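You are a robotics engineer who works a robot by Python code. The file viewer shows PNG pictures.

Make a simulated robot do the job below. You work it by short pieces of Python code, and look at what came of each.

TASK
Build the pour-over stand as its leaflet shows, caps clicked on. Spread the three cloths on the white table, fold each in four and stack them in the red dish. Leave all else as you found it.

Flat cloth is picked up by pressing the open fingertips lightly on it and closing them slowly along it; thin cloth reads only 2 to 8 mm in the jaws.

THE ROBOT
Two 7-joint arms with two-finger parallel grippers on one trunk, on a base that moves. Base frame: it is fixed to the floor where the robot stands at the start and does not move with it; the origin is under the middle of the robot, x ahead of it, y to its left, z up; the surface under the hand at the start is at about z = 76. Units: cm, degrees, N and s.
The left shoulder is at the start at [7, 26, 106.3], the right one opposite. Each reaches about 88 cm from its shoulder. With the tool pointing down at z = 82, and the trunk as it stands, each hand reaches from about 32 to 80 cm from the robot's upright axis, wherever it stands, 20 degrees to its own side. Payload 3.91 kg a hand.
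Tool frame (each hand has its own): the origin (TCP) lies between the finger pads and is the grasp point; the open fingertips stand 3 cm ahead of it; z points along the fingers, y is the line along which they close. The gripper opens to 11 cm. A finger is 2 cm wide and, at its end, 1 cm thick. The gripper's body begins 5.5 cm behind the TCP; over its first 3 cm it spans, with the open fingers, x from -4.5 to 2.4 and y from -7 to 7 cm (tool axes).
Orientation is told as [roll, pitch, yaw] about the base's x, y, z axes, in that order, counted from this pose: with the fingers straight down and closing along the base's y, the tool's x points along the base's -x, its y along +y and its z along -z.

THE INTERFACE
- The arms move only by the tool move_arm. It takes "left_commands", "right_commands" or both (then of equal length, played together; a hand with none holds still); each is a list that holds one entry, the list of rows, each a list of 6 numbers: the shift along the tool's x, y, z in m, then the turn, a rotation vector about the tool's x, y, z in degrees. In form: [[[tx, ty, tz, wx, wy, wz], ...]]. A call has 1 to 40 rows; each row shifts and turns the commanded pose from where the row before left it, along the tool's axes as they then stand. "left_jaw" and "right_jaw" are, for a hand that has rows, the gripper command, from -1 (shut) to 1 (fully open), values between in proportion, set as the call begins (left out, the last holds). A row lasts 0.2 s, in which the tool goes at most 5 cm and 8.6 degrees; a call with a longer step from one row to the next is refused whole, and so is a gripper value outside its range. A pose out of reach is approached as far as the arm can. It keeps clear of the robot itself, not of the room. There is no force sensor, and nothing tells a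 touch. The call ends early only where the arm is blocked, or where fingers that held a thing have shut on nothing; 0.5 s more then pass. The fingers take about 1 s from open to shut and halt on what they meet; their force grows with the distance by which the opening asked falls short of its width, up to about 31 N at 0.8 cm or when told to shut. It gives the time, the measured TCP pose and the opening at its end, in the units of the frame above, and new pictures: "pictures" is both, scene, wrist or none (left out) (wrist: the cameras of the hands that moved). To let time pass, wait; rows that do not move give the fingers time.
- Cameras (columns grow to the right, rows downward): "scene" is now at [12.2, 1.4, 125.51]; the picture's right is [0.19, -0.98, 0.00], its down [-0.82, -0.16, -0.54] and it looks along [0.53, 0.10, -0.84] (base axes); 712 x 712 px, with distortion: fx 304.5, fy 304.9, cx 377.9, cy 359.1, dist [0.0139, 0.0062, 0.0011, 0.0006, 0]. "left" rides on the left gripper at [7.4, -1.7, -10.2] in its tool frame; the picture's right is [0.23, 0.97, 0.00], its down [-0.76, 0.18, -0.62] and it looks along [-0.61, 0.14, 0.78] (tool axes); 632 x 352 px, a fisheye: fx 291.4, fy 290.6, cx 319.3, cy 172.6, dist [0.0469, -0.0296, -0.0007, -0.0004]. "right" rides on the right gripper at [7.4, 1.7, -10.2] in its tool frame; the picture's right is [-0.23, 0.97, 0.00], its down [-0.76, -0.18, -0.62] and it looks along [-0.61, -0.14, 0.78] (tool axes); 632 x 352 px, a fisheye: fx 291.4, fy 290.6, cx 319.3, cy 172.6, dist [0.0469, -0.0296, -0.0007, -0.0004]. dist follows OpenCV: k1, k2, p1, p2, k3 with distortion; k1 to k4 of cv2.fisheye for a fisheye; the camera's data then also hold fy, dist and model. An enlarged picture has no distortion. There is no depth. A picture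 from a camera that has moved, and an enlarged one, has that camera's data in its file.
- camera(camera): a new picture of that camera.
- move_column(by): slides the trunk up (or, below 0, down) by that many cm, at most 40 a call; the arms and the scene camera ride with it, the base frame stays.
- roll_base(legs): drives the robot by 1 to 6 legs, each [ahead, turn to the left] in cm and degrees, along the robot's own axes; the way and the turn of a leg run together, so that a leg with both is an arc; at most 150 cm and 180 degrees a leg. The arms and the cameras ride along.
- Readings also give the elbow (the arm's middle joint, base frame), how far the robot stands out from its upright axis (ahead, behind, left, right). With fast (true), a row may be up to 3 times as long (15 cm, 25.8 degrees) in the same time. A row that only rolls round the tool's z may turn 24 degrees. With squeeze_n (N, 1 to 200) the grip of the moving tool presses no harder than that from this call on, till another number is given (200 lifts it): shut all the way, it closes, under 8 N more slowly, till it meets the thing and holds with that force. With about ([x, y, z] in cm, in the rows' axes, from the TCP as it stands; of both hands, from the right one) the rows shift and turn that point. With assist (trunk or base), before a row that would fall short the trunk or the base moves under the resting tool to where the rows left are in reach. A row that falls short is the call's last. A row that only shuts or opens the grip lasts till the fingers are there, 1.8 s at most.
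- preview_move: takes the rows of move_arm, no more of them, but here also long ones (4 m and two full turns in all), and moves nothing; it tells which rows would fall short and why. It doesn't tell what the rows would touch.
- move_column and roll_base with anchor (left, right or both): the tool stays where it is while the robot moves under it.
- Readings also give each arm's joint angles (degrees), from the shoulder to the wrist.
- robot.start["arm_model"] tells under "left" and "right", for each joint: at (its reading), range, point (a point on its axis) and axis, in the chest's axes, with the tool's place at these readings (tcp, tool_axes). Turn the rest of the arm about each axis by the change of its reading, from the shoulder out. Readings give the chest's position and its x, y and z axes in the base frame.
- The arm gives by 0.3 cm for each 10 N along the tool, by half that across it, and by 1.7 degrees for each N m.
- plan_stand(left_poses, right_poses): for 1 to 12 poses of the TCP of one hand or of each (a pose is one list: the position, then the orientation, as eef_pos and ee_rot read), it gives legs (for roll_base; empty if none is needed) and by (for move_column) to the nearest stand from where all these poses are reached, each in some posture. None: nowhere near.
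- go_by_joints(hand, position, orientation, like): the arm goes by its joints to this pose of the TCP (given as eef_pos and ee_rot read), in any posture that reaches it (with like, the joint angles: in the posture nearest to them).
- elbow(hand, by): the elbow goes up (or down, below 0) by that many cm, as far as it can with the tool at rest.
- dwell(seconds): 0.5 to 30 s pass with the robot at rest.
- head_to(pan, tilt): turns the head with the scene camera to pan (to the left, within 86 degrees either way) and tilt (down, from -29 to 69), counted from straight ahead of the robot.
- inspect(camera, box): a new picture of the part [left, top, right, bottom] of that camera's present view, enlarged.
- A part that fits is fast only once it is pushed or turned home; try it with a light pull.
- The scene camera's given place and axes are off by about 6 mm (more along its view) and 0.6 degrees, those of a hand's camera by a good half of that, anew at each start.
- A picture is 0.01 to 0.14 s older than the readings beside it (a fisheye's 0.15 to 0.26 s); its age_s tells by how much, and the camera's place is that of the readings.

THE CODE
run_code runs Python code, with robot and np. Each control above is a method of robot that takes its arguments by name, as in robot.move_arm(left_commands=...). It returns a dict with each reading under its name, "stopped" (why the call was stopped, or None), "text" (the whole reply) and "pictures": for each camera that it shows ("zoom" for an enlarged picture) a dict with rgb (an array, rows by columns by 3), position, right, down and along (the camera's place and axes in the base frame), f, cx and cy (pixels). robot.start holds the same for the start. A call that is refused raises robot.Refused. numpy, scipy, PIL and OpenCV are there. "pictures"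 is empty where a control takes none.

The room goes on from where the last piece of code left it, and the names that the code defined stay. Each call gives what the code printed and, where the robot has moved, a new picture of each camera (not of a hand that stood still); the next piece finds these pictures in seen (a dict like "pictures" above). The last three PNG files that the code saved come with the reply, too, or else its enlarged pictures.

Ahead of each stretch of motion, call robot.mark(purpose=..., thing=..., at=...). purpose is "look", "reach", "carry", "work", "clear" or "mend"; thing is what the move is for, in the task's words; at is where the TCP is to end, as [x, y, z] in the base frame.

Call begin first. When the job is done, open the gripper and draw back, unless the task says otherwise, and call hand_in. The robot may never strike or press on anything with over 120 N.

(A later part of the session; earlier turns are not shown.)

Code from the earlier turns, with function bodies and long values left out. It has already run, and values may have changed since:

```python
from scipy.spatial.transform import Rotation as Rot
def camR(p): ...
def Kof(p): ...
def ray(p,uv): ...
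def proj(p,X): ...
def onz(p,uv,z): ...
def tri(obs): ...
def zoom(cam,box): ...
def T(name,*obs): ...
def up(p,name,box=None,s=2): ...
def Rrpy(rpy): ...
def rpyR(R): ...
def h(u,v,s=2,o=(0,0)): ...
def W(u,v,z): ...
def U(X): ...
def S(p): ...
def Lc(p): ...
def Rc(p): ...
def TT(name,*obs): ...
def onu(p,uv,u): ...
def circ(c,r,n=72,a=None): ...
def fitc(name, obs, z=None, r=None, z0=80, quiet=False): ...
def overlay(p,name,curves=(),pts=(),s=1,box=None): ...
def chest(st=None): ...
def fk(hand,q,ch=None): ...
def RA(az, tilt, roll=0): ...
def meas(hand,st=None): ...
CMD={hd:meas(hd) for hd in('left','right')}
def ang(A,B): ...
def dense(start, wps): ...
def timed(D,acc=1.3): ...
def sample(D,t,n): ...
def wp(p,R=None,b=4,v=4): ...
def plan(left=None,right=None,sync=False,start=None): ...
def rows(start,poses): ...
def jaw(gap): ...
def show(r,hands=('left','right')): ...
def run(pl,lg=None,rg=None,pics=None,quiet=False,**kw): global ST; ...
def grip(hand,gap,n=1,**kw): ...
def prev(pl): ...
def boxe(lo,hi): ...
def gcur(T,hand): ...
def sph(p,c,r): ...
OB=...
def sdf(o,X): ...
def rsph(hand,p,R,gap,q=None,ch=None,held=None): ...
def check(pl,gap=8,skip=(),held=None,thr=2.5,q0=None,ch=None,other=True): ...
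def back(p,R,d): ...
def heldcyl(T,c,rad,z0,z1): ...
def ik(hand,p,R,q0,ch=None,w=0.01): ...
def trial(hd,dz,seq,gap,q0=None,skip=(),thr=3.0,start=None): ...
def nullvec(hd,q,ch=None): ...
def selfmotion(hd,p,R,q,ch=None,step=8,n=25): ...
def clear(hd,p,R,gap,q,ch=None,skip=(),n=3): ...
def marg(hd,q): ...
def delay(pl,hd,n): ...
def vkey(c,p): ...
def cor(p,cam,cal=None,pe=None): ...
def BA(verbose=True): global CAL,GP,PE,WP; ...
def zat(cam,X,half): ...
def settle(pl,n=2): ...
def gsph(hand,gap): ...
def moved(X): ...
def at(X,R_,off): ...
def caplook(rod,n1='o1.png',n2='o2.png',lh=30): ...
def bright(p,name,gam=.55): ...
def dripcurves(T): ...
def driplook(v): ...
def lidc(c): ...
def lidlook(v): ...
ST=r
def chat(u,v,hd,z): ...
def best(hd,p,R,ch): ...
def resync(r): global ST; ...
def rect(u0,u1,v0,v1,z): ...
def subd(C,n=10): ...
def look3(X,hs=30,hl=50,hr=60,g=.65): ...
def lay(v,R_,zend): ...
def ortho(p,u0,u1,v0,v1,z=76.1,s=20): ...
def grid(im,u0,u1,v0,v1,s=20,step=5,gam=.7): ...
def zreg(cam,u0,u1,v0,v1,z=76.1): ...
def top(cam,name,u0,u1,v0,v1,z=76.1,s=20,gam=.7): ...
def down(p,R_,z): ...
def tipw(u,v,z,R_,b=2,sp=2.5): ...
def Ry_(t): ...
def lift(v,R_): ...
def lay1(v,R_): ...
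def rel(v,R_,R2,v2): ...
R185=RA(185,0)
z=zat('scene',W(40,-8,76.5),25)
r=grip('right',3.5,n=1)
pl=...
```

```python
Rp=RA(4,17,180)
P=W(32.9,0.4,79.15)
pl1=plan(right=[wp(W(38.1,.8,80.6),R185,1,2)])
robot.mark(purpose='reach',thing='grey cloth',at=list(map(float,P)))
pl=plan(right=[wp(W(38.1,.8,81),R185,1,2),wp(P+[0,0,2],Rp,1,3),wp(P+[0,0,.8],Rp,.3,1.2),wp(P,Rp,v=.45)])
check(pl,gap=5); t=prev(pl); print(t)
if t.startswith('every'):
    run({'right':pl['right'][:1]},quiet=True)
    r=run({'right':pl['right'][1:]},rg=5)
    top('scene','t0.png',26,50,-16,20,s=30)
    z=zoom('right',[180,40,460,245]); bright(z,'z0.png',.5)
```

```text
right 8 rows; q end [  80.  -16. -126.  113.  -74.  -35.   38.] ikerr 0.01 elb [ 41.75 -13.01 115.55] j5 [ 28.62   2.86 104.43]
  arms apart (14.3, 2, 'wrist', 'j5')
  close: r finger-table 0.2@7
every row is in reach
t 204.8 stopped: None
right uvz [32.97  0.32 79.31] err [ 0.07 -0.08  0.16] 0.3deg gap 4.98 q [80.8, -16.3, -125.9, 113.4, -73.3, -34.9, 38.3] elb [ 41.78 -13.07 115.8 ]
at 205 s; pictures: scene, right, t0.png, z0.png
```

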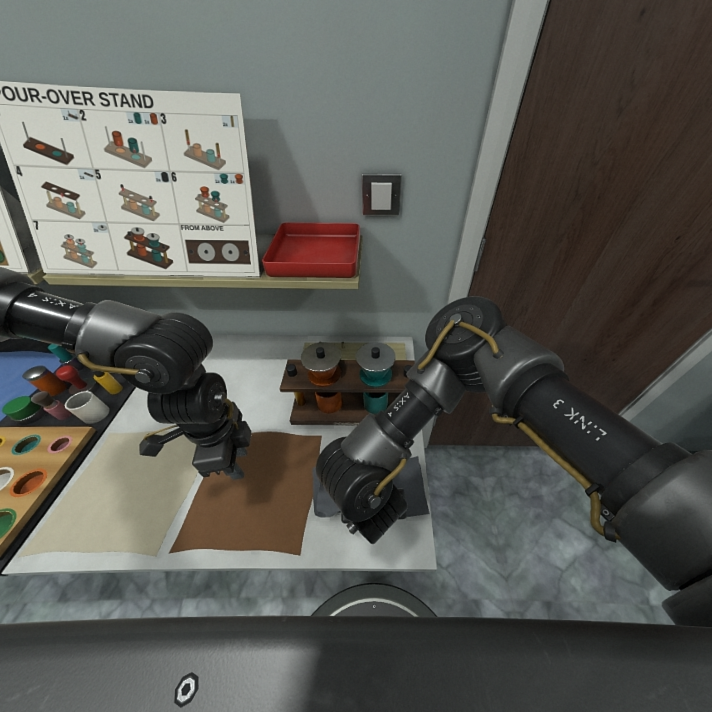

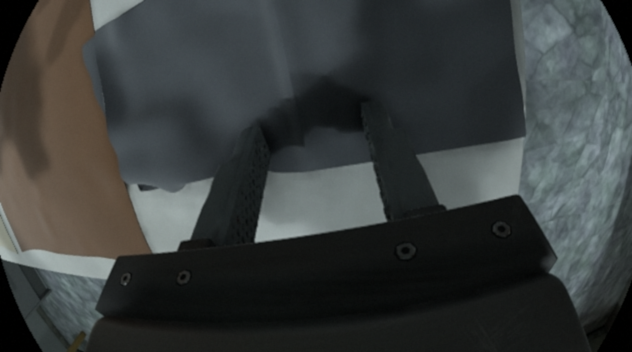

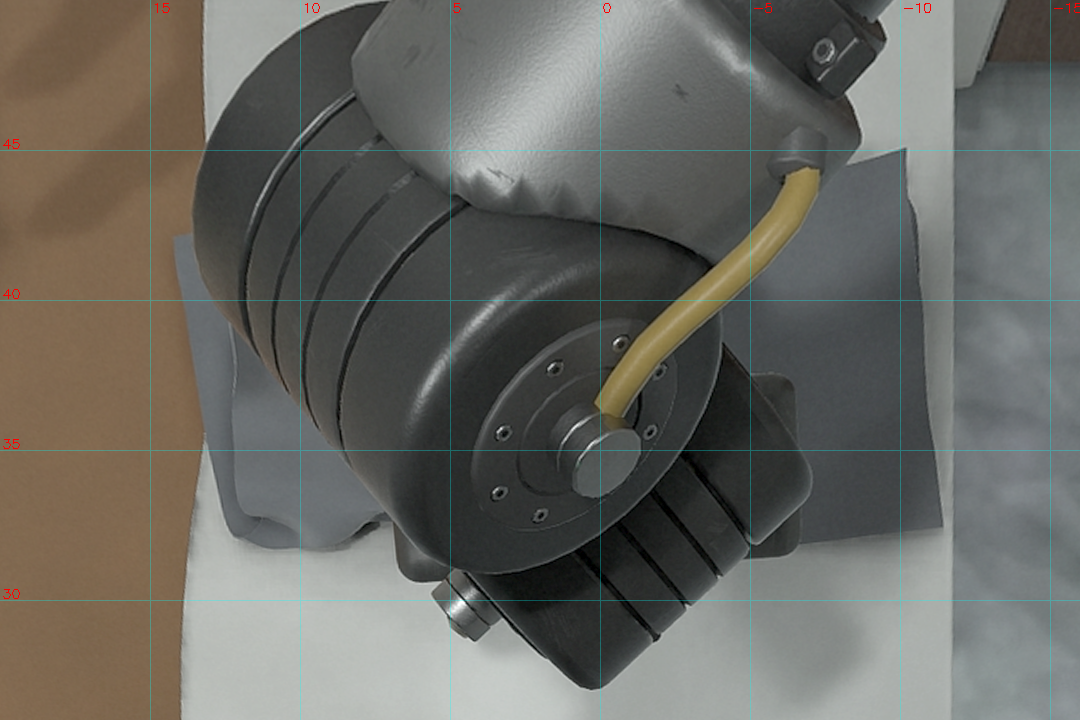

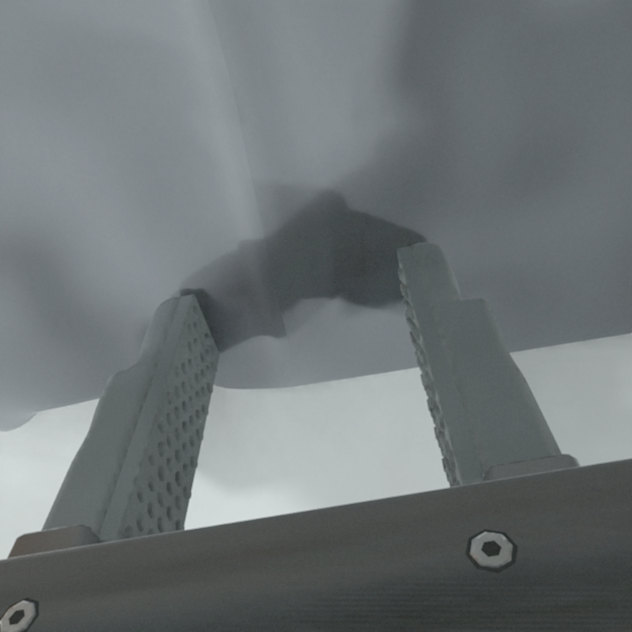

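```python
robot.mark(purpose='work',thing='grey cloth',at=list(map(float,P)))
r=grip('right',0,n=1,squeeze_n=7)
if r['right_finger_gap']>0.9: r=grip('right',0,n=5)
top('scene','t0.png',26,50,-16,20,s=30)
z=zoom('right',[100,0,540,245]); bright(z,'z0.png',.5)
z=zoom('right',[240,50,400,210]); bright(z,'z1.png',.5)
```

```text
t 208.4 stopped: None
right uvz [32.89  0.38 79.3 ] err [-0.01 -0.02  0.15] 0.5deg gap 0.27 q [80.7, -16.3, -125.8, 113.6, -73.3, -35.1, 38.4] elb [ 41.78 -13.07 115.7 ]
at 208 s; pictures: scene, right, t0.png, z0.png, z1.png
```

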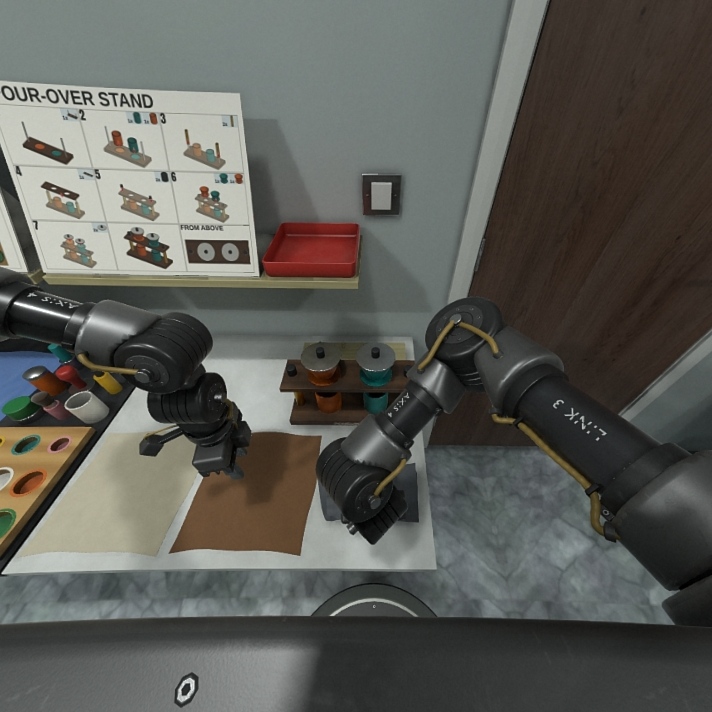

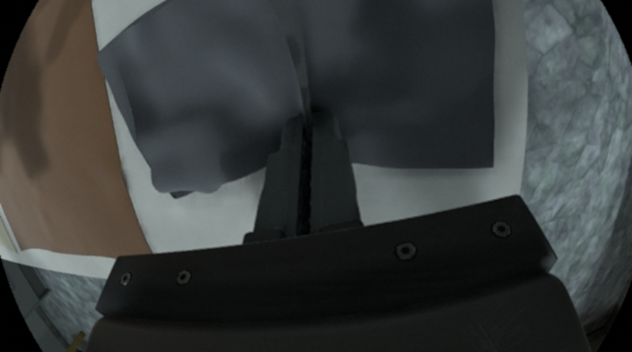

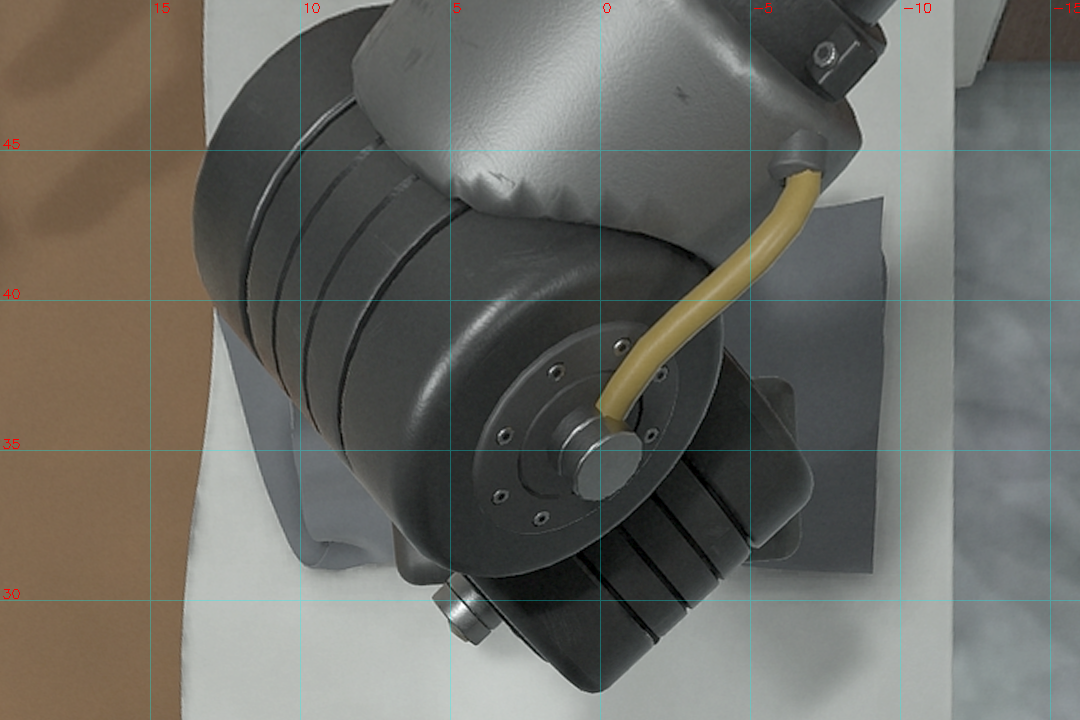

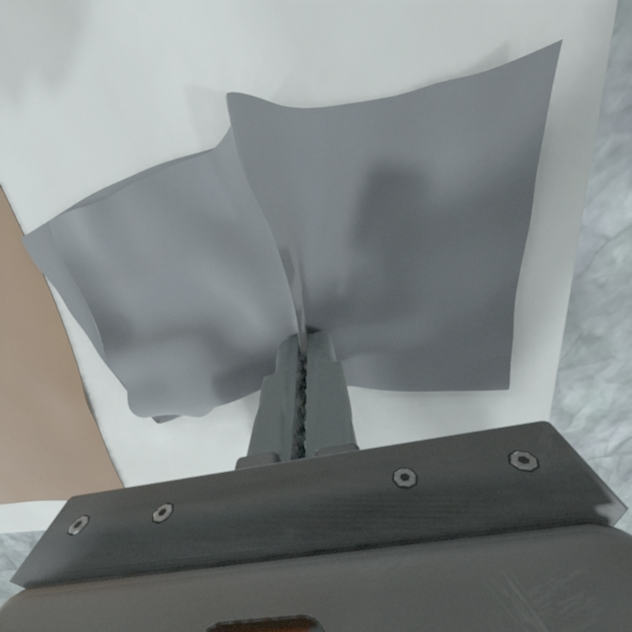

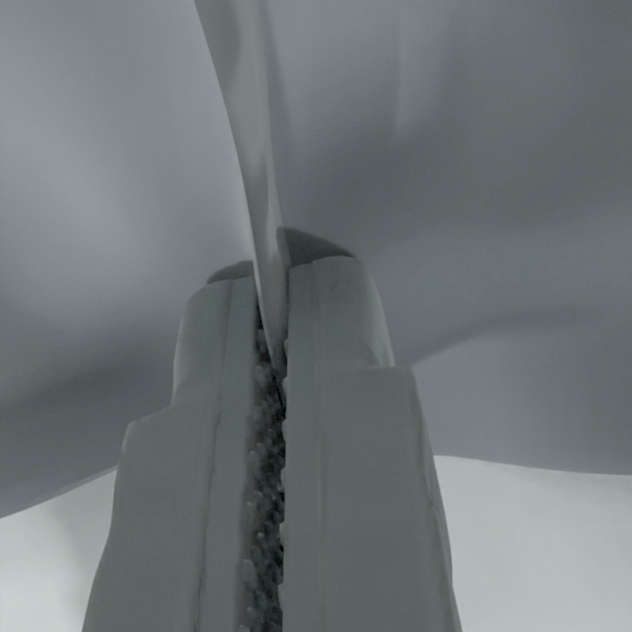

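```python
AL=-22
def RD(az,phi,roll=-90,al=None): return RA(az,phi,roll)@Ry_(AL if al is None else al)
R=RD(184,0,0); print('tool z',U(R[:,2]),'x',U(R[:,0]))
for hd in (20,30,40):
  for cz in (123.3,):
    ch=chat(0,0,hd,cz)
    for roll in(-90,90):
      for phi in (25,35,45):
        out=[]
        for X in ((80,16.5,126),(76,12.5,118),(72.3,8.8,111.5)):
            R=RD(45,phi,roll); out.append(best('right',W(*X)-3*R[:,2],R,ch))
        print(hd,cz,roll,phi,out,U(R[:,2]))
```

```text
tool z [ 0.35  0.14 -0.93] x [0.93 0.04 0.36]
20 123.3 -90 25 ['X0.9', 20, 20] [ 0.6   0.1  -0.79]
20 123.3 -90 35 [21, 24, 22] [ 0.69  0.19 -0.7 ]
20 123.3 -90 45 [27, 28, 26] [ 0.77  0.27 -0.58]
20 123.3 90 25 ['X14.6', 'X5.0', 'X0.8'] [-0.05  0.46 -0.89]
20 123.3 90 35 ['X11.7', 'X1.2', 'X2.3'] [ 0.06  0.56 -0.82]
20 123.3 90 45 ['X4.4', 2, 'X2.8'] [ 0.15  0.66 -0.73]
30 123.3 -90 25 [15, 17, 18] [ 0.6   0.1  -0.79]
30 123.3 -90 35 [20, 19, 19] [ 0.69  0.19 -0.7 ]
30 123.3 -90 45 [23, 21, 19] [ 0.77  0.27 -0.58]
30 123.3 90 25 ['X6.9', 'X0.6', 'X4.1'] [-0.05  0.46 -0.89]
30 123.3 90 35 ['X6.6', 'X2.0', 'X6.3'] [ 0.06  0.56 -0.82]
30 123.3 90 45 ['X0.3', 'X3.1', 'X6.8'] [ 0.15  0.66 -0.73]
40 123.3 -90 25 [11, 13, 12] [ 0.6   0.1  -0.79]
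40 123.3 -90 35 [16, 16, 13] [ 0.69  0.19 -0.7 ]
40 123.3 -90 45 [18, 17, 14] [ 0.77  0.27 -0.58]
40 123.3 90 25 ['X18.0', 'X16.3', 'X14.7'] [-0.05  0.46 -0.89]
40 123.3 90 35 ['X18.0', 'X15.1', 'X14.4'] [ 0.06  0.56 -0.82]
40 123.3 90 45 ['X4.7', 'X16.0', 'X14.8'] [ 0.15  0.66 -0.73]
at 208 s; pictures: none, as the robot has not moved
```

```python
def TY(a): return Rot.from_euler('y',a,degrees=True).as_matrix()
def RD(az,phi,roll=-90,al=None): return RA(az,phi,roll)@TY(AL if al is None else al)
R=RD(184,0,0); print('tool z',U(R[:,2]),'x',U(R[:,0]))
for hd in (20,30,40):
    ch=chat(0,0,hd,123.3)
    for roll in(-90,90):
      for phi in (20,35,50):
        out=[]
        for X in ((80,16.5,126),(76,12.5,118),(72.3,8.8,111.5)):
            R=RD(45,phi,roll); out.append(best('right',W(*X)-3*R[:,2],R,ch))
        print(hd,roll,phi,out,U(R[:,2]))
print(robot.start['arm_model']['right']['joints'] if 'joints' in robot.start['arm_model']['right'] else robot.start['arm_model']['right'])
print(ST['text'][:1500])
```

```text
tool z [-0.37 -0.03 -0.93] x [ 0.92  0.06 -0.37]
20 -90 20 ['X5.5', 3, 27] [-0.04  0.49 -0.87]
20 -90 35 ['X0.4', 33, 37] [ 0.11  0.64 -0.76]
20 -90 50 [38, 44, 48] [ 0.24  0.77 -0.6 ]
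20 90 20 ['X13.0', 'X13.4', 'X4.0'] [ 0.49 -0.04 -0.87]
20 90 35 ['X8.2', 20, 21] [ 0.64  0.11 -0.76]
20 90 50 [26, 26, 24] [ 0.77  0.24 -0.6 ]
30 -90 20 ['X3.1', 19, 26] [-0.04  0.49 -0.87]
30 -90 35 [21, 34, 36] [ 0.11  0.64 -0.76]
30 -90 50 [38, 42, 45] [ 0.24  0.77 -0.6 ]
30 90 20 ['X31.8', 'X17.0', 'X1.9'] [ 0.49 -0.04 -0.87]
30 90 35 ['X10.0', 17, 18] [ 0.64  0.11 -0.76]
30 90 50 [23, 20, 18] [ 0.77  0.24 -0.6 ]
40 -90 20 ['X1.5', 17, 22] [-0.04  0.49 -0.87]
40 -90 35 [24, 28, 31] [ 0.11  0.64 -0.76]
40 -90 50 [36, 38, 37] [ 0.24  0.77 -0.6 ]
40 90 20 ['X27.3', 'X8.9', 'X1.0'] [ 0.49 -0.04 -0.87]
40 90 35 ['X6.5', 'X0.1', 11] [ 0.64  0.11 -0.76]
40 90 50 ['X0.3', 16, 14] [ 0.77  0.24 -0.6 ]
{'at': [121.86, 25.09, -125.37, 85.14, -72.0, 30.16, 145.89], 'range': [[-66.0, 170.0], [-23.0, 147.0], [-147.0, 147.0], [2.0, 144.0], [-84.0, 84.0], [-115.0, 115.0], [-172.0, 172.0]], 'point': [[6.98, -18.78, 0.01], [6.98, -26.02, 0.01], [15.71, -30.83, 5.44], [37.94, -39.77, 17.15], [55.53, -25.04, 12.5], [58.75, -27.23, 5.79], [58.75, -27.23, 0.29]], 'axis': [[0.0, -1.0, 0.0], [0.528, 0.0, -0.8492], [0.7691, -0.4241, 0.4782], [-0.2221, 0.5243, 0.8221], [0.7156, -0.4851, 0.5026], [0.5613, 0.8276, -0.0003], [0.0001, -0.0004, -1.0]], 'slides': [False, False, False, False, False, False, False], 'tcp': [58.75, -27.23, -13.21], 'tool_axes': [[-1.0, 0.0006, -0.0001], [0.0006, 1.0, -0.0004], [0.0001, -0.0004, -1.0]]}
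time: 208.4
left_eef_pos: [43.96, 13.47, 89.95]
left_ee_rot: [0.0, 0.0, -97.4]
left_finger_gap: 3.39
left_joint angles: [101.1, 36.8, -125.1, 132.3, -62.5, -11.7, 100.0]
left_elbow: [50.8, 32.9, 127.6]
right_eef_pos: [31.51, -9.42, 79.3]
right_ee_rot: [-0.4, 17.1, 166.8]
right_finger_gap: 0.27
right_joint angles: [80.7, -16.3, -125.8, 113.6, -73.3, -35.1, 38.4]
right_elbow: [36.0, -24.9, 115.7]
right joints allow a turn about the tool's z of: [130.0, -210.0]
trunk travel left (down, up): [-74.3, 19.7]
robot x, y, heading: [-0.01, -0.01, -17.5]
stands out: [49.0, 28.0, 55.0, 33.0]
chest position: [0.01, 0.01, 123.27]
chest axes: [[0.954, -0.3, 0.0], [0.3, 0.954, -0.0001], [0.0, 0.0001, 1.0]]
head pan, tilt: [0.1, 47.0]
at 208 s; pictures: none, as the robot has not moved
```

```python
p=S(robot.camera(camera='scene')['pictures']['scene'])
print('switch',[np.round(U(onu(p,uv,87.3)),1) for uv in((362,175),(401,175),(362,216),(401,216))])
pl=plan(right=[tipw(34.6,.5,81,RA(4,9,180),2,1.6),tipw(36.8,.6,88,RA(4,-10,180),2,2),tipw(38,.7,95,RD(184,0,0),2,2),tipw(38,1,98,RD(165,0,0),2,2)])
check(pl,gap=1); t=prev(pl); print(t)
```

```text
switch [array([ 82.4,  29. , 122.9]), array([ 84.9,  20.9, 123. ]), array([ 82.3,  29.3, 114.3]), array([ 85.1,  20.4, 114.3])]
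right 18 rows; q end [ 99.   4. -97. 101. -73.  28.  25.] ikerr 0.01 elb [ 44.48 -25.7  128.82] j5 [ 45.13  -2.47 125.99]
  arms apart (14.5, 2, 'wrist', 'j5')
  close: r finger-table 1.2@0
every row is in reach
at 208 s; pictures: scene
```

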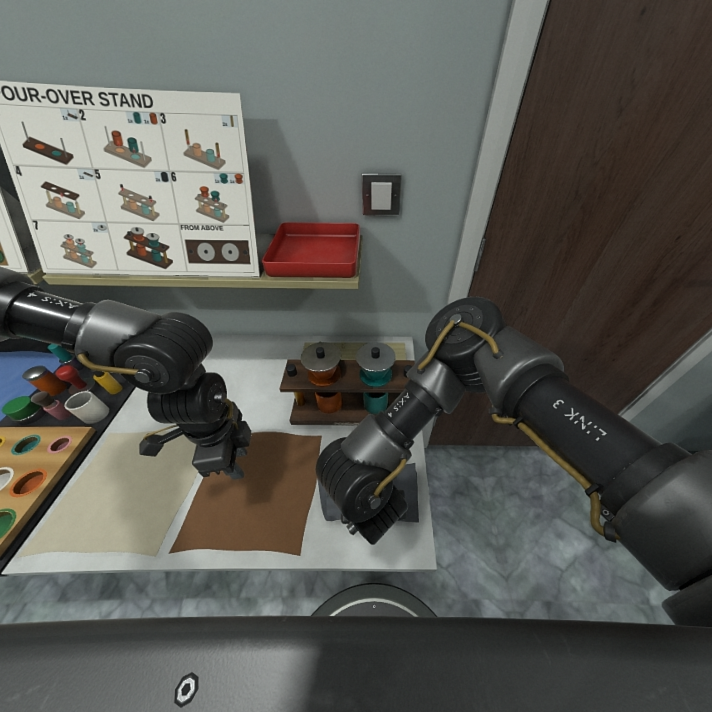

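```python
OB['switch']=('box',(85.3,-5.6,114),(88,3.5,123.3))
pl=plan(right=[tipw(34.6,.5,81,RA(4,9,180),2,1.6),tipw(36.8,.6,88,RA(4,-10,180),2,2),tipw(38,.7,95,RD(184,0,0),2,2),tipw(38,1,103,RD(135,0,0),2,2)])
check(pl,gap=1); t=prev(pl); print(t)
if t.startswith('every'):
    robot.mark(purpose='work',thing='grey cloth',at=list(map(float,pl['right'][-1][0])))
    r=run(settle(pl,2),rg=0,squeeze_n=20)
    z=zat('scene',W(38,1,96),70); bright(z,'z0.png',.55)
    z=zoom('right',[150,0,480,245]); bright(z,'z1.png',.5)
```

```text
right 26 rows; q end [ 99.  12. -87. 112. -72.  22.  60.] ikerr 0.01 elb [ 44.03 -30.95 129.62] j5 [ 42.98  -7.58 130.6 ]
  arms apart (14.5, 2, 'wrist', 'j5')
  close: r finger-table 1.3@0
every row is in reach
t 214.0 stopped: None
right uvz [ 38.83   0.13 105.76] err [ 0.03 -0.07 -0.02] 0.4deg gap 0.27 q [102.1, 12.0, -90.7, 112.2, -67.9, 23.4, 60.8] elb [ 43.79 -30.98 131.1 ]
at 214 s; pictures: scene, right, z0.png, z1.png
```

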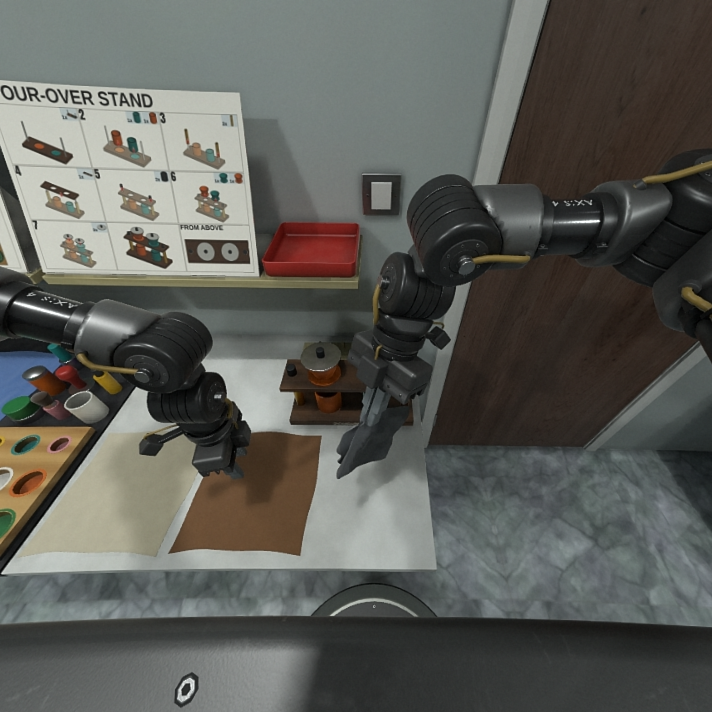

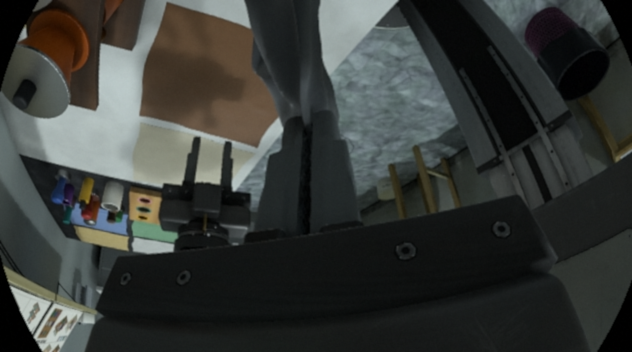

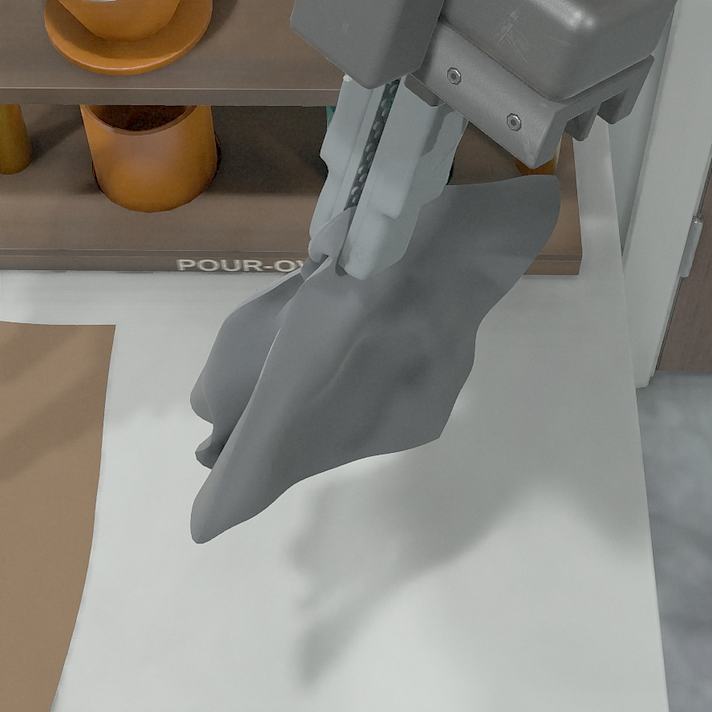

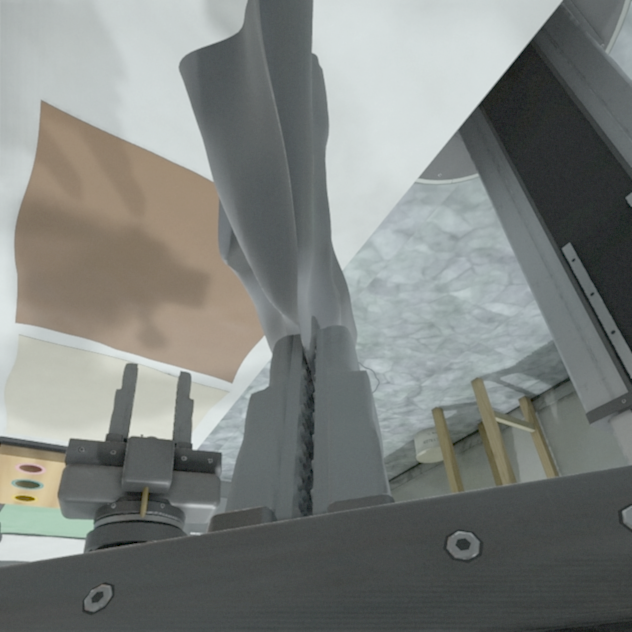

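```python
z=zat('scene',W(38,1,96),70)
def onplane(p,uv,X0,n):
    a=onz(p,uv,0.0); c=np.array(p['position'],float); d=a-c
    return c+d*np.dot(X0-c,n)/np.dot(d,n)
Pt,Rt=meas('right'); tip=Pt+3*Rt[:,2]; n=Rt[:,1]
for nm,uv in dict(apex=(350,210),ridge=(555,180),open=(440,440),fold=(200,540),fold2=(200,455),mid=(195,400)).items():
    for off in(0,):
        X=onplane(z,uv,tip+off*n,n); print(nm,np.round(U(X),1),'rel tool',np.round((X-tip)@Rt,1))
print('tip',U(tip),'n',U(n))
p=Rc(robot.camera(camera='right')['pictures']['right']); z2=zoom('right',[220,0,380,160]); bright(z2,'z1.png',.45)
z3=zat('scene',W(36,3,97),35); bright(z3,'z2.png',.5)
```

```text
apex [ 37.5   1.4 106.7] rel tool [-2.  -0.  -3.2]
ridge [44.5 -5.5 97.9] rel tool [10.4 -0.   1.3]
open [40.5 -1.6 85.7] rel tool [ 9.7  0.  14.7]
fold [32.6  6.2 95.7] rel tool [-4.3  0.   9.6]
fold2 [ 33.1   5.8 100.7] rel tool [-5.6  0.   4.7]
mid [ 33.2   5.7 103.9] rel tool [-6.6 -0.   1.7]
tip [ 38.03   0.91 102.97] n [-0.7  -0.71  0.  ]
at 214 s; pictures: z1.png, z2.png
```

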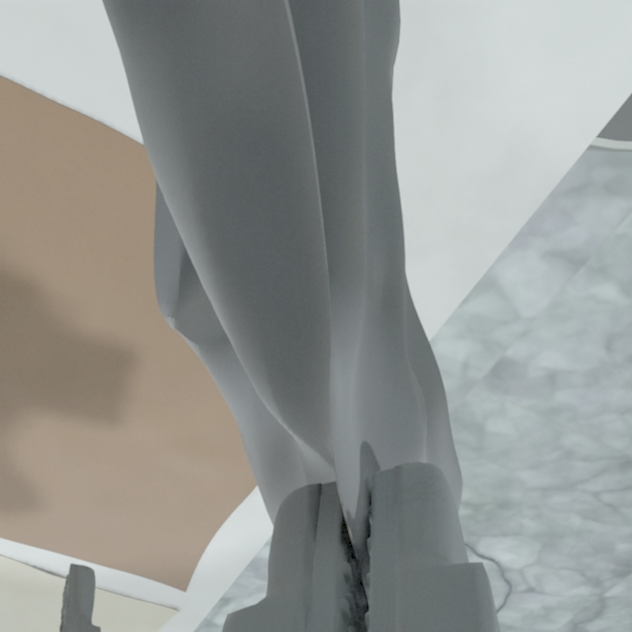

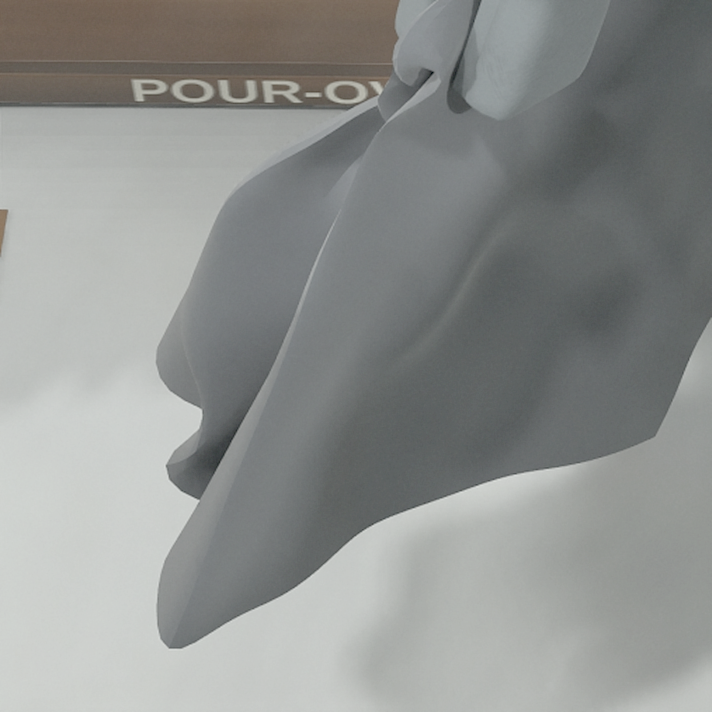

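```python
p0=zoom('scene',[200,150,420,370]); bright(p0,'z0.png',.7)
print('turn check'); 
robot.mark(purpose='carry',thing='grey cloth',at=list(map(float,W(72,9,113))))
r=robot.roll_base(legs=[[0,30]]); resync(r)
p1=zat('scene',W(77,16,112),90); bright(p1,'z1.png',.7)
```

```text
turn check
stopped None chest [  0.1   -0.04 123.23] heading 29.8
t 216.1 stopped: None
left uvz [20.08 41.43 89.93] err [0. 0. 0.] 0.0deg gap 3.39 q [101.1, 36.9, -125.0, 132.2, -62.5, -11.6, 99.9] elb [ 10.33  59.67 127.6 ]
right uvz [ 33.72  19.4  105.75] err [0. 0. 0.] 0.0deg gap 0.27 q [101.9, 12.2, -90.6, 112.3, -67.9, 23.3, 60.9] elb [ 53.45  -5.14 131.  ]
at 216 s; pictures: scene, right, left, z0.png, z1.png
```

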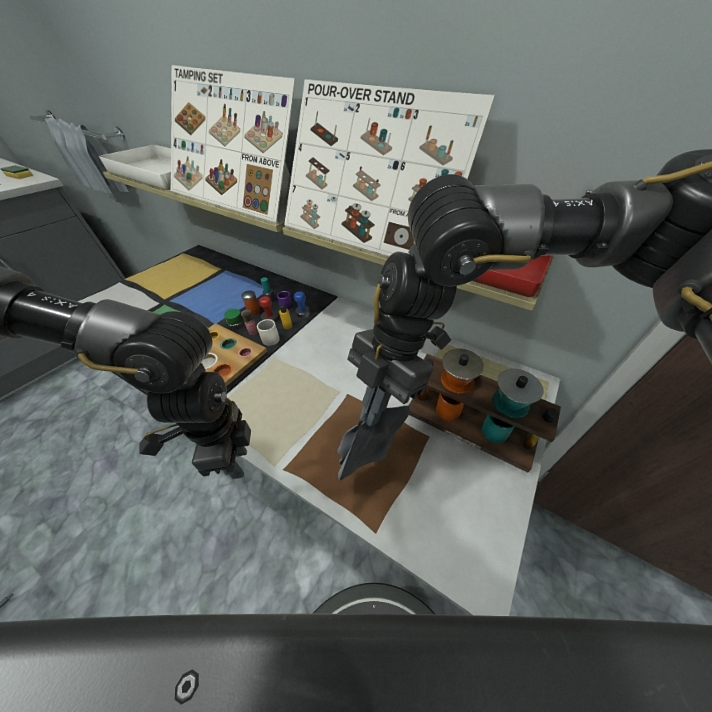

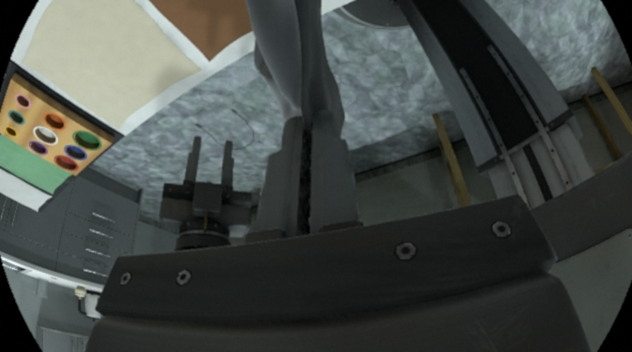

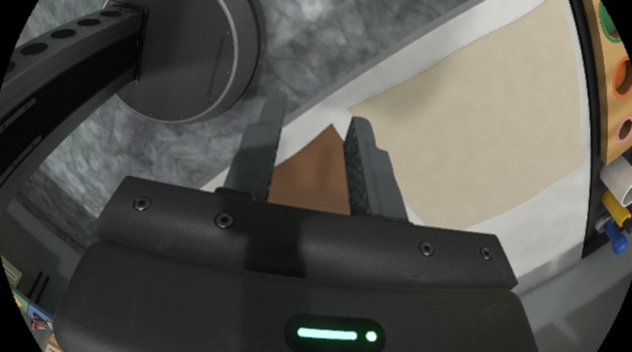

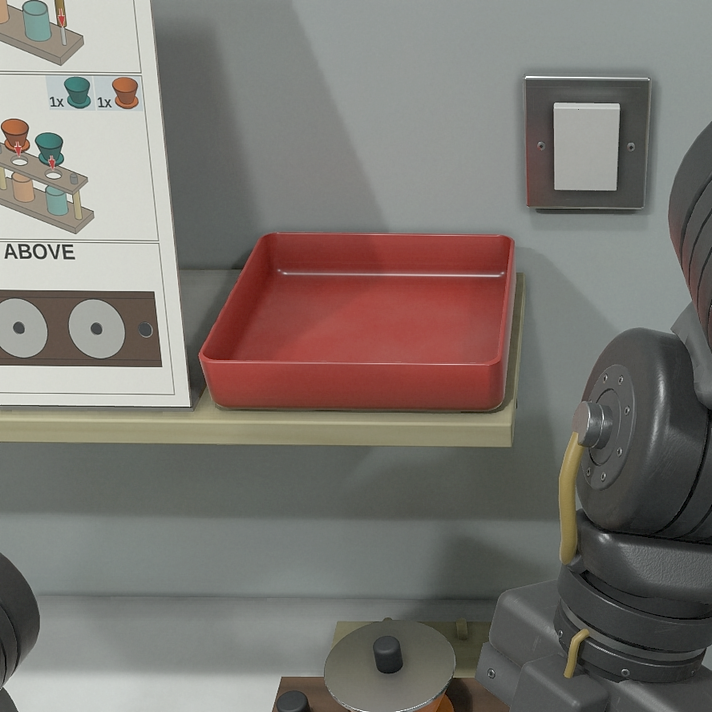

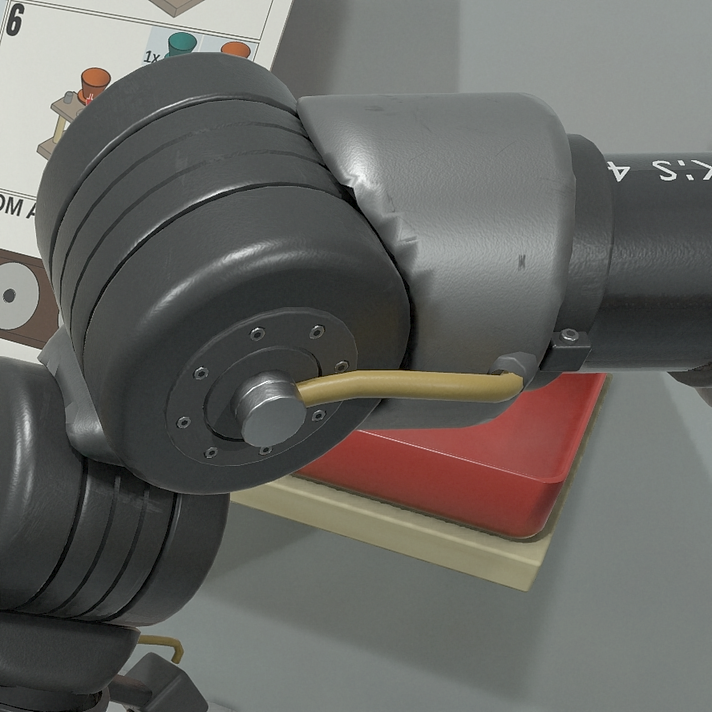

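```python
for nm,uv,z in [('rimNL',(200,360),113.2),('rimNR',(503,365),113.2),('rimFR',(517,236),113.2),('rimFL',(258,233),113.2),('flFL',(277,277),110.2),('flFR',(506,278),110.2),('botNL',(213,408),109.7),('botNR',(503,411),109.7),('leaf',(193,408),109.7),('shelfFR',(524,272),109.7),('shelfNR',(514,424),109.7),('shelfback',(210,270),109.7)]:
    print(nm,np.round(U(onz(p0,uv,z)),1))
pn=S(robot.camera(camera='scene')['pictures']['scene'])
TT('leaftop',(p,(240,95)),(pn,(494,95)))
```

```text
rimNL [ 68.   22.5 113.2]
rimNR [ 67.4   4.2 113.2]
rimFR [ 85.5   4.1 113.2]
rimFL [ 86.   22.9 113.2]
flFL [ 85.4  22.1 110.2]
flFR [ 85.2   5.  110.2]
botNL [ 68.4  22.8 109.7]
botNR [ 68.    4.5 109.7]
leaf [ 68.4  24.  109.7]
shelfFR [ 87.3   3.8 109.7]
shelfNR [ 66.6   3.7 109.7]
shelfback [ 87.7  27.8 109.7]
leaftop [ 43.99   1.   128.27] [18. 18.]
at 216 s; pictures: none, as the robot has not moved
```

```python
print('leaf top',U(onplane(pn,(494,95),W(70,24,120),W(0,1,0))), 'mid', U(onplane(p0,(150,0),W(70,24,120),W(0,1,0))))
OB.pop('dish',None)
OB.update({'dN':('box',(67.4,4,109.7),(68.2,23,113.3)),'dR':('box',(67.4,4,109.7),(86,4.8,113.3)),'dL':('box',(67.4,22.2,109.7),(86,23,113.3)),'dF':('box',(85.3,4,109.7),(86.1,23,113.3)),'dB':('box',(67.4,4,109.7),(86,23,110.2))})
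OB['wall']=('box',(87.5,-100,0),(120,200,250))
AL=-29
def packet(al=None):
    # spheres along the hanging packet's outline, in tool axes
    return np.array([[10.4,0,4.3,.8],[5,0,2.5,.5],[10,0,10,.8],[9,0,16,.8],[2,0,14.5,.8],[-4.3,0,12.6,1.2],[-3,0,7,1]])
for cz in (123.3,130,135):
    ch=chat(0,0,30,cz)
    for phi in (35,45,55):
        out=[]
        for X in ((66,9,132),(77,14,130),(81,16,127),(76,13,118),(71.8,9,111.5)):
            R=RD(38,phi); out.append(best('right',W(*X)-3*R[:,2],R,ch))
        print(cz,phi,out,U(R[:,2]))
    print(' brown',[best(h,W(38,v,z),RA(a,0),ch) for h,v,a in(('left',37,-90),('right',15,270),('right',15,90)) for z in(79,95)])
```

```text
leaf top [ 83.14  24.   136.31] mid [ 79.69  24.   128.96]
123.3 35 [29, 28, 20, 36, 38] [ 0.1   0.69 -0.72]
123.3 45 [34, 35, 35, 40, 44] [ 0.19  0.76 -0.62]
123.3 55 [36, 43, 42, 49, 42] [ 0.27  0.82 -0.5 ]
 brown [25, 22, 22, 24, 23, 25]
130 35 [33, 33, 31, 37, 42] [ 0.1   0.69 -0.72]
130 45 [38, 40, 39, 45, 47] [ 0.19  0.76 -0.62]
130 55 [34, 44, 48, 51, 43] [ 0.27  0.82 -0.5 ]
 brown [25, 24, 23, 24, 24, 22]
135 35 [35, 36, 34, 41, 43] [ 0.1   0.69 -0.72]
135 45 [37, 40, 43, 46, 49] [ 0.19  0.76 -0.62]
135 55 [31, 49, 48, 54, 46] [ 0.27  0.82 -0.5 ]
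 brown [29, 23, 26, 23, 25, 24]
at 216 s; pictures: none, as the robot has not moved
```

```python
pl=plan(right=[tipw(42,15,121,RD(50,8),6,4.2),tipw(58,11,132,RD(40,25),6,4.2),tipw(72,12.5,132.5,RD(38,30),3,3),tipw(79.5,14.8,129.5,RD(38,30),2,2)])
Q=check(pl,gap=1,held=None); print(prev(pl))
st={'right':pl['right'][-1],'left':CMD['left']}
pl2=plan(right=[tipw(81,16,126,RD(38,30),1,1.5),tipw(76.5,13,117,RD(38,30),2,1.8),tipw(71.6,9.5,111.7,RD(38,28),1,1.5)],start=st)
check(pl2,gap=2.5,q0=Q['right'])
```

```text
right 20 rows; q end [ 120.   13. -139.   20.  -47.   77.   29.] ikerr 0.01 elb [ 51.26  -8.24 140.13] j5 [ 71.1    0.96 148.48]
  arms apart (18.3, 0, 'j5', 'body')
  close: r cam-wall 1.7@19
every row is in reach
right 15 rows; q end [ 92.  44. -67.  76. -78.  12.  20.] ikerr 0.01 elb [ 56.38 -25.8  125.56] j5 [ 69.4   -8.75 134.94]
  arms apart (48.2, 2, 'j5', 'upper')
  close: r finger-dR 0.2@14, r finger-dB 0.4@14, r cam-wall 0.4@2, r finger-shelf 0.8@14, r finger-dN 0.9@14, r body-wall 2.0@2, r cam-switch 2.1@7
at 216 s; pictures: scene
```

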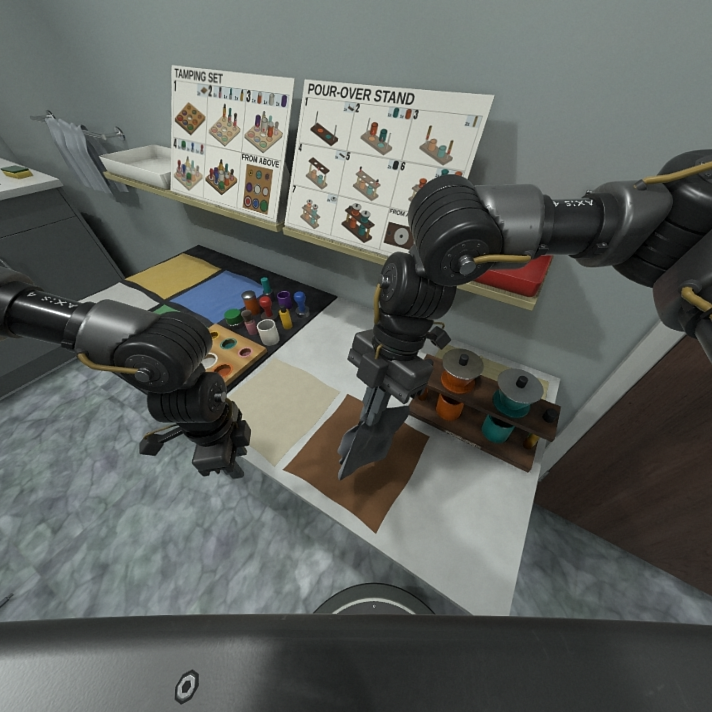

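```python
pl=plan(right=[tipw(42,15,121,RD(50,10),6,4.2),tipw(58,11,131.5,RD(40,35),6,4.2),tipw(72,12.5,131.5,RD(36,48),3,3),tipw(78.8,14.3,128.5,RD(36,50),2,2)])
Q=check(pl,gap=1,held=None); print(prev(pl))
st={'right':pl['right'][-1],'left':CMD['left']}
pl2=plan(right=[tipw(80.3,15.3,125,RD(36,50),1,1.5),tipw(76.5,13,117,RD(38,38),2,1.8),tipw(71.9,10,112,RD(38,22),1,1.5)],start=st)
check(pl2,gap=2.,q0=Q['right'])
```

```text
right 20 rows; q end [114.  40. -89.  65. -55.  21.  20.] ikerr 0.01 elb [ 54.56 -24.   135.81] j5 [ 68.69  -7.77 145.05]
  arms apart (18.3, 0, 'j5', 'body')
  close: 
every row is in reach
right 14 rows; q end [107.  41. -94.  71. -68.  28.  26.] ikerr 0.01 elb [ 55.76 -24.09 131.67] j5 [ 69.69  -5.86 136.29]
  arms apart (53.5, 2, 'j5', 'upper')
  close: r finger-dB 0.9@13, r finger-dR 1.3@13, r finger-shelf 1.3@13, r finger-dN 1.8@13
at 216 s; pictures: scene
```

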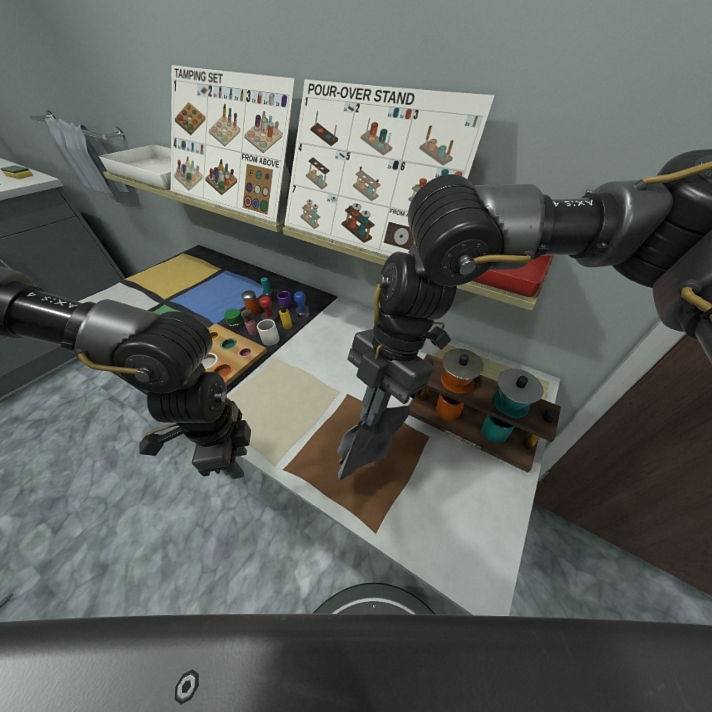

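```python
robot.mark(purpose='carry',thing='grey cloth',at=list(map(float,pl2['right'][-1][0])))
r=run(settle(pl,1))
z=zat('scene',W(78,14,119),65); bright(z,'z0.png',.65)
z=zoom('right',[130,0,500,245]); bright(z,'z1.png',.5)
```

```text
t 220.7 stopped: None
right uvz [ 77.98  11.97 130.22] err [-0.05  0.03  0.03] 0.2deg gap 0.24 q [114.3, 39.7, -90.2, 65.0, -55.0, 21.1, 20.0] elb [ 54.4  -24.01 136.  ]
at 221 s; pictures: scene, right, z0.png, z1.png
```

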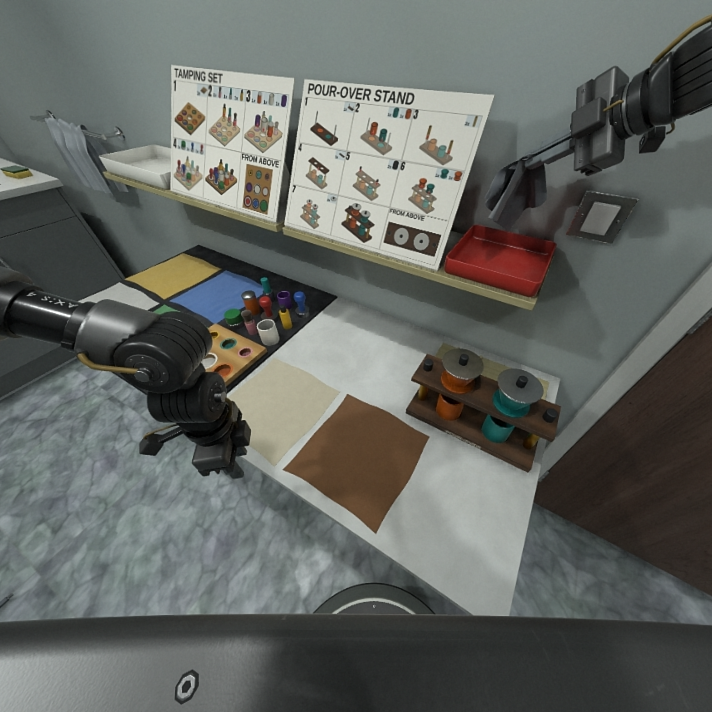

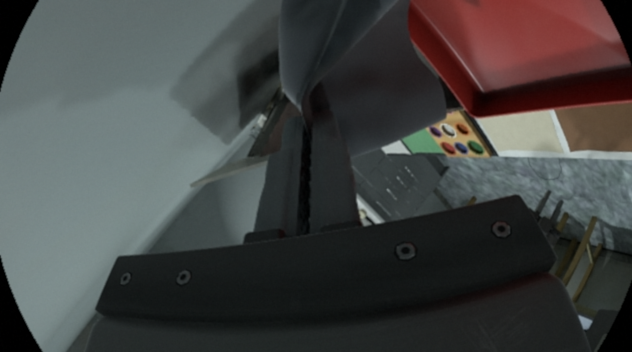

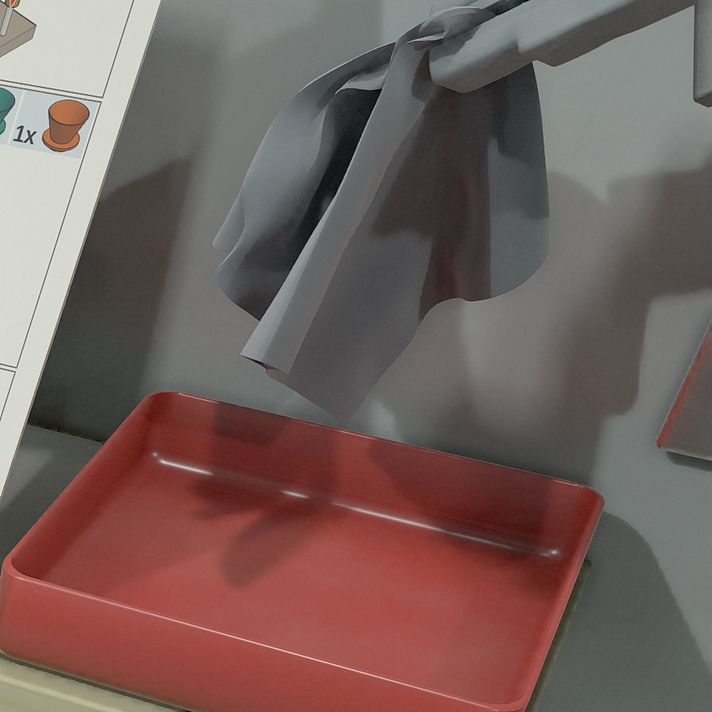

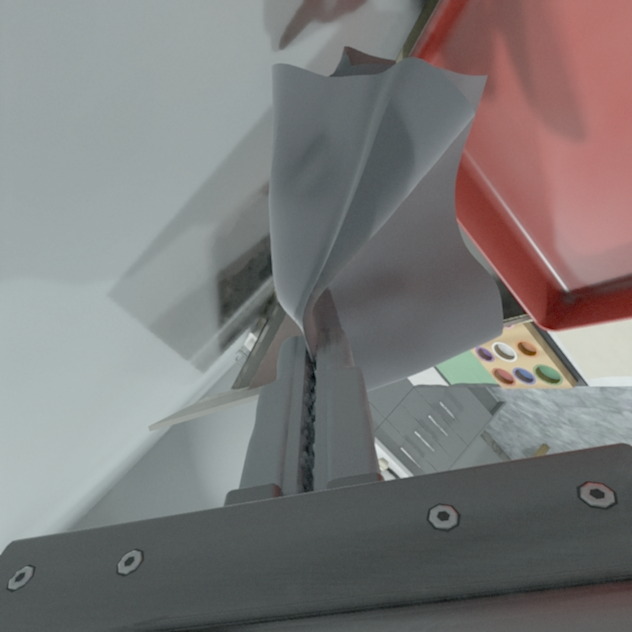

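```python
zs=zat('scene',W(78,14,119),65); zr=zoom('right',[130,0,500,245])
A=dict(tip=(345,425),fcN=(243,355),fcF=(215,247),fcF2=(218,280),rid=(548,255),rid2=(470,302))
B=dict(lobe=(275,65),c1=(347,47),c2=(487,76),c3=(473,113),fc=(502,332),c4=(415,58))
for a,ua in A.items():
    res=[]
    for b,ub in B.items():
        X,e=tri([(zs,ua),(zr,ub)]); res.append((float(np.max(e)),b,np.round(U(X),1).tolist()))
    print(a,sorted(res)[:2])
```

```text
tip [(0.003252074843689516, 'c2', [82.1, 14.6, 114.5]), (0.4905015324987994, 'c3', [81.3, 14.9, 115.2])]
fcN [(0.1609200124035814, 'fc', [72.3, 17.3, 120.0]), (0.20614614495421088, 'c1', [88.9, 20.5, 113.8])]
fcF [(0.15007233870725006, 'lobe', [91.8, 23.1, 116.5]), (1.91873843331554, 'fc', [72.7, 18.1, 121.5])]
fcF2 [(0.5057402550652166, 'lobe', [91.7, 22.9, 115.8]), (1.4111751452505235, 'c1', [89.1, 21.4, 115.1])]
rid [(0.1531205208900322, 'c3', [81.1, 9.6, 121.8]), (0.22979035563997585, 'c4', [83.3, 10.0, 121.4])]
rid2 [(0.1978318988911757, 'c3', [81.2, 11.5, 119.8]), (0.25950362333378196, 'c4', [83.8, 12.0, 119.3])]
at 221 s; pictures: 518_zoom.png, 519_zoom.png
```

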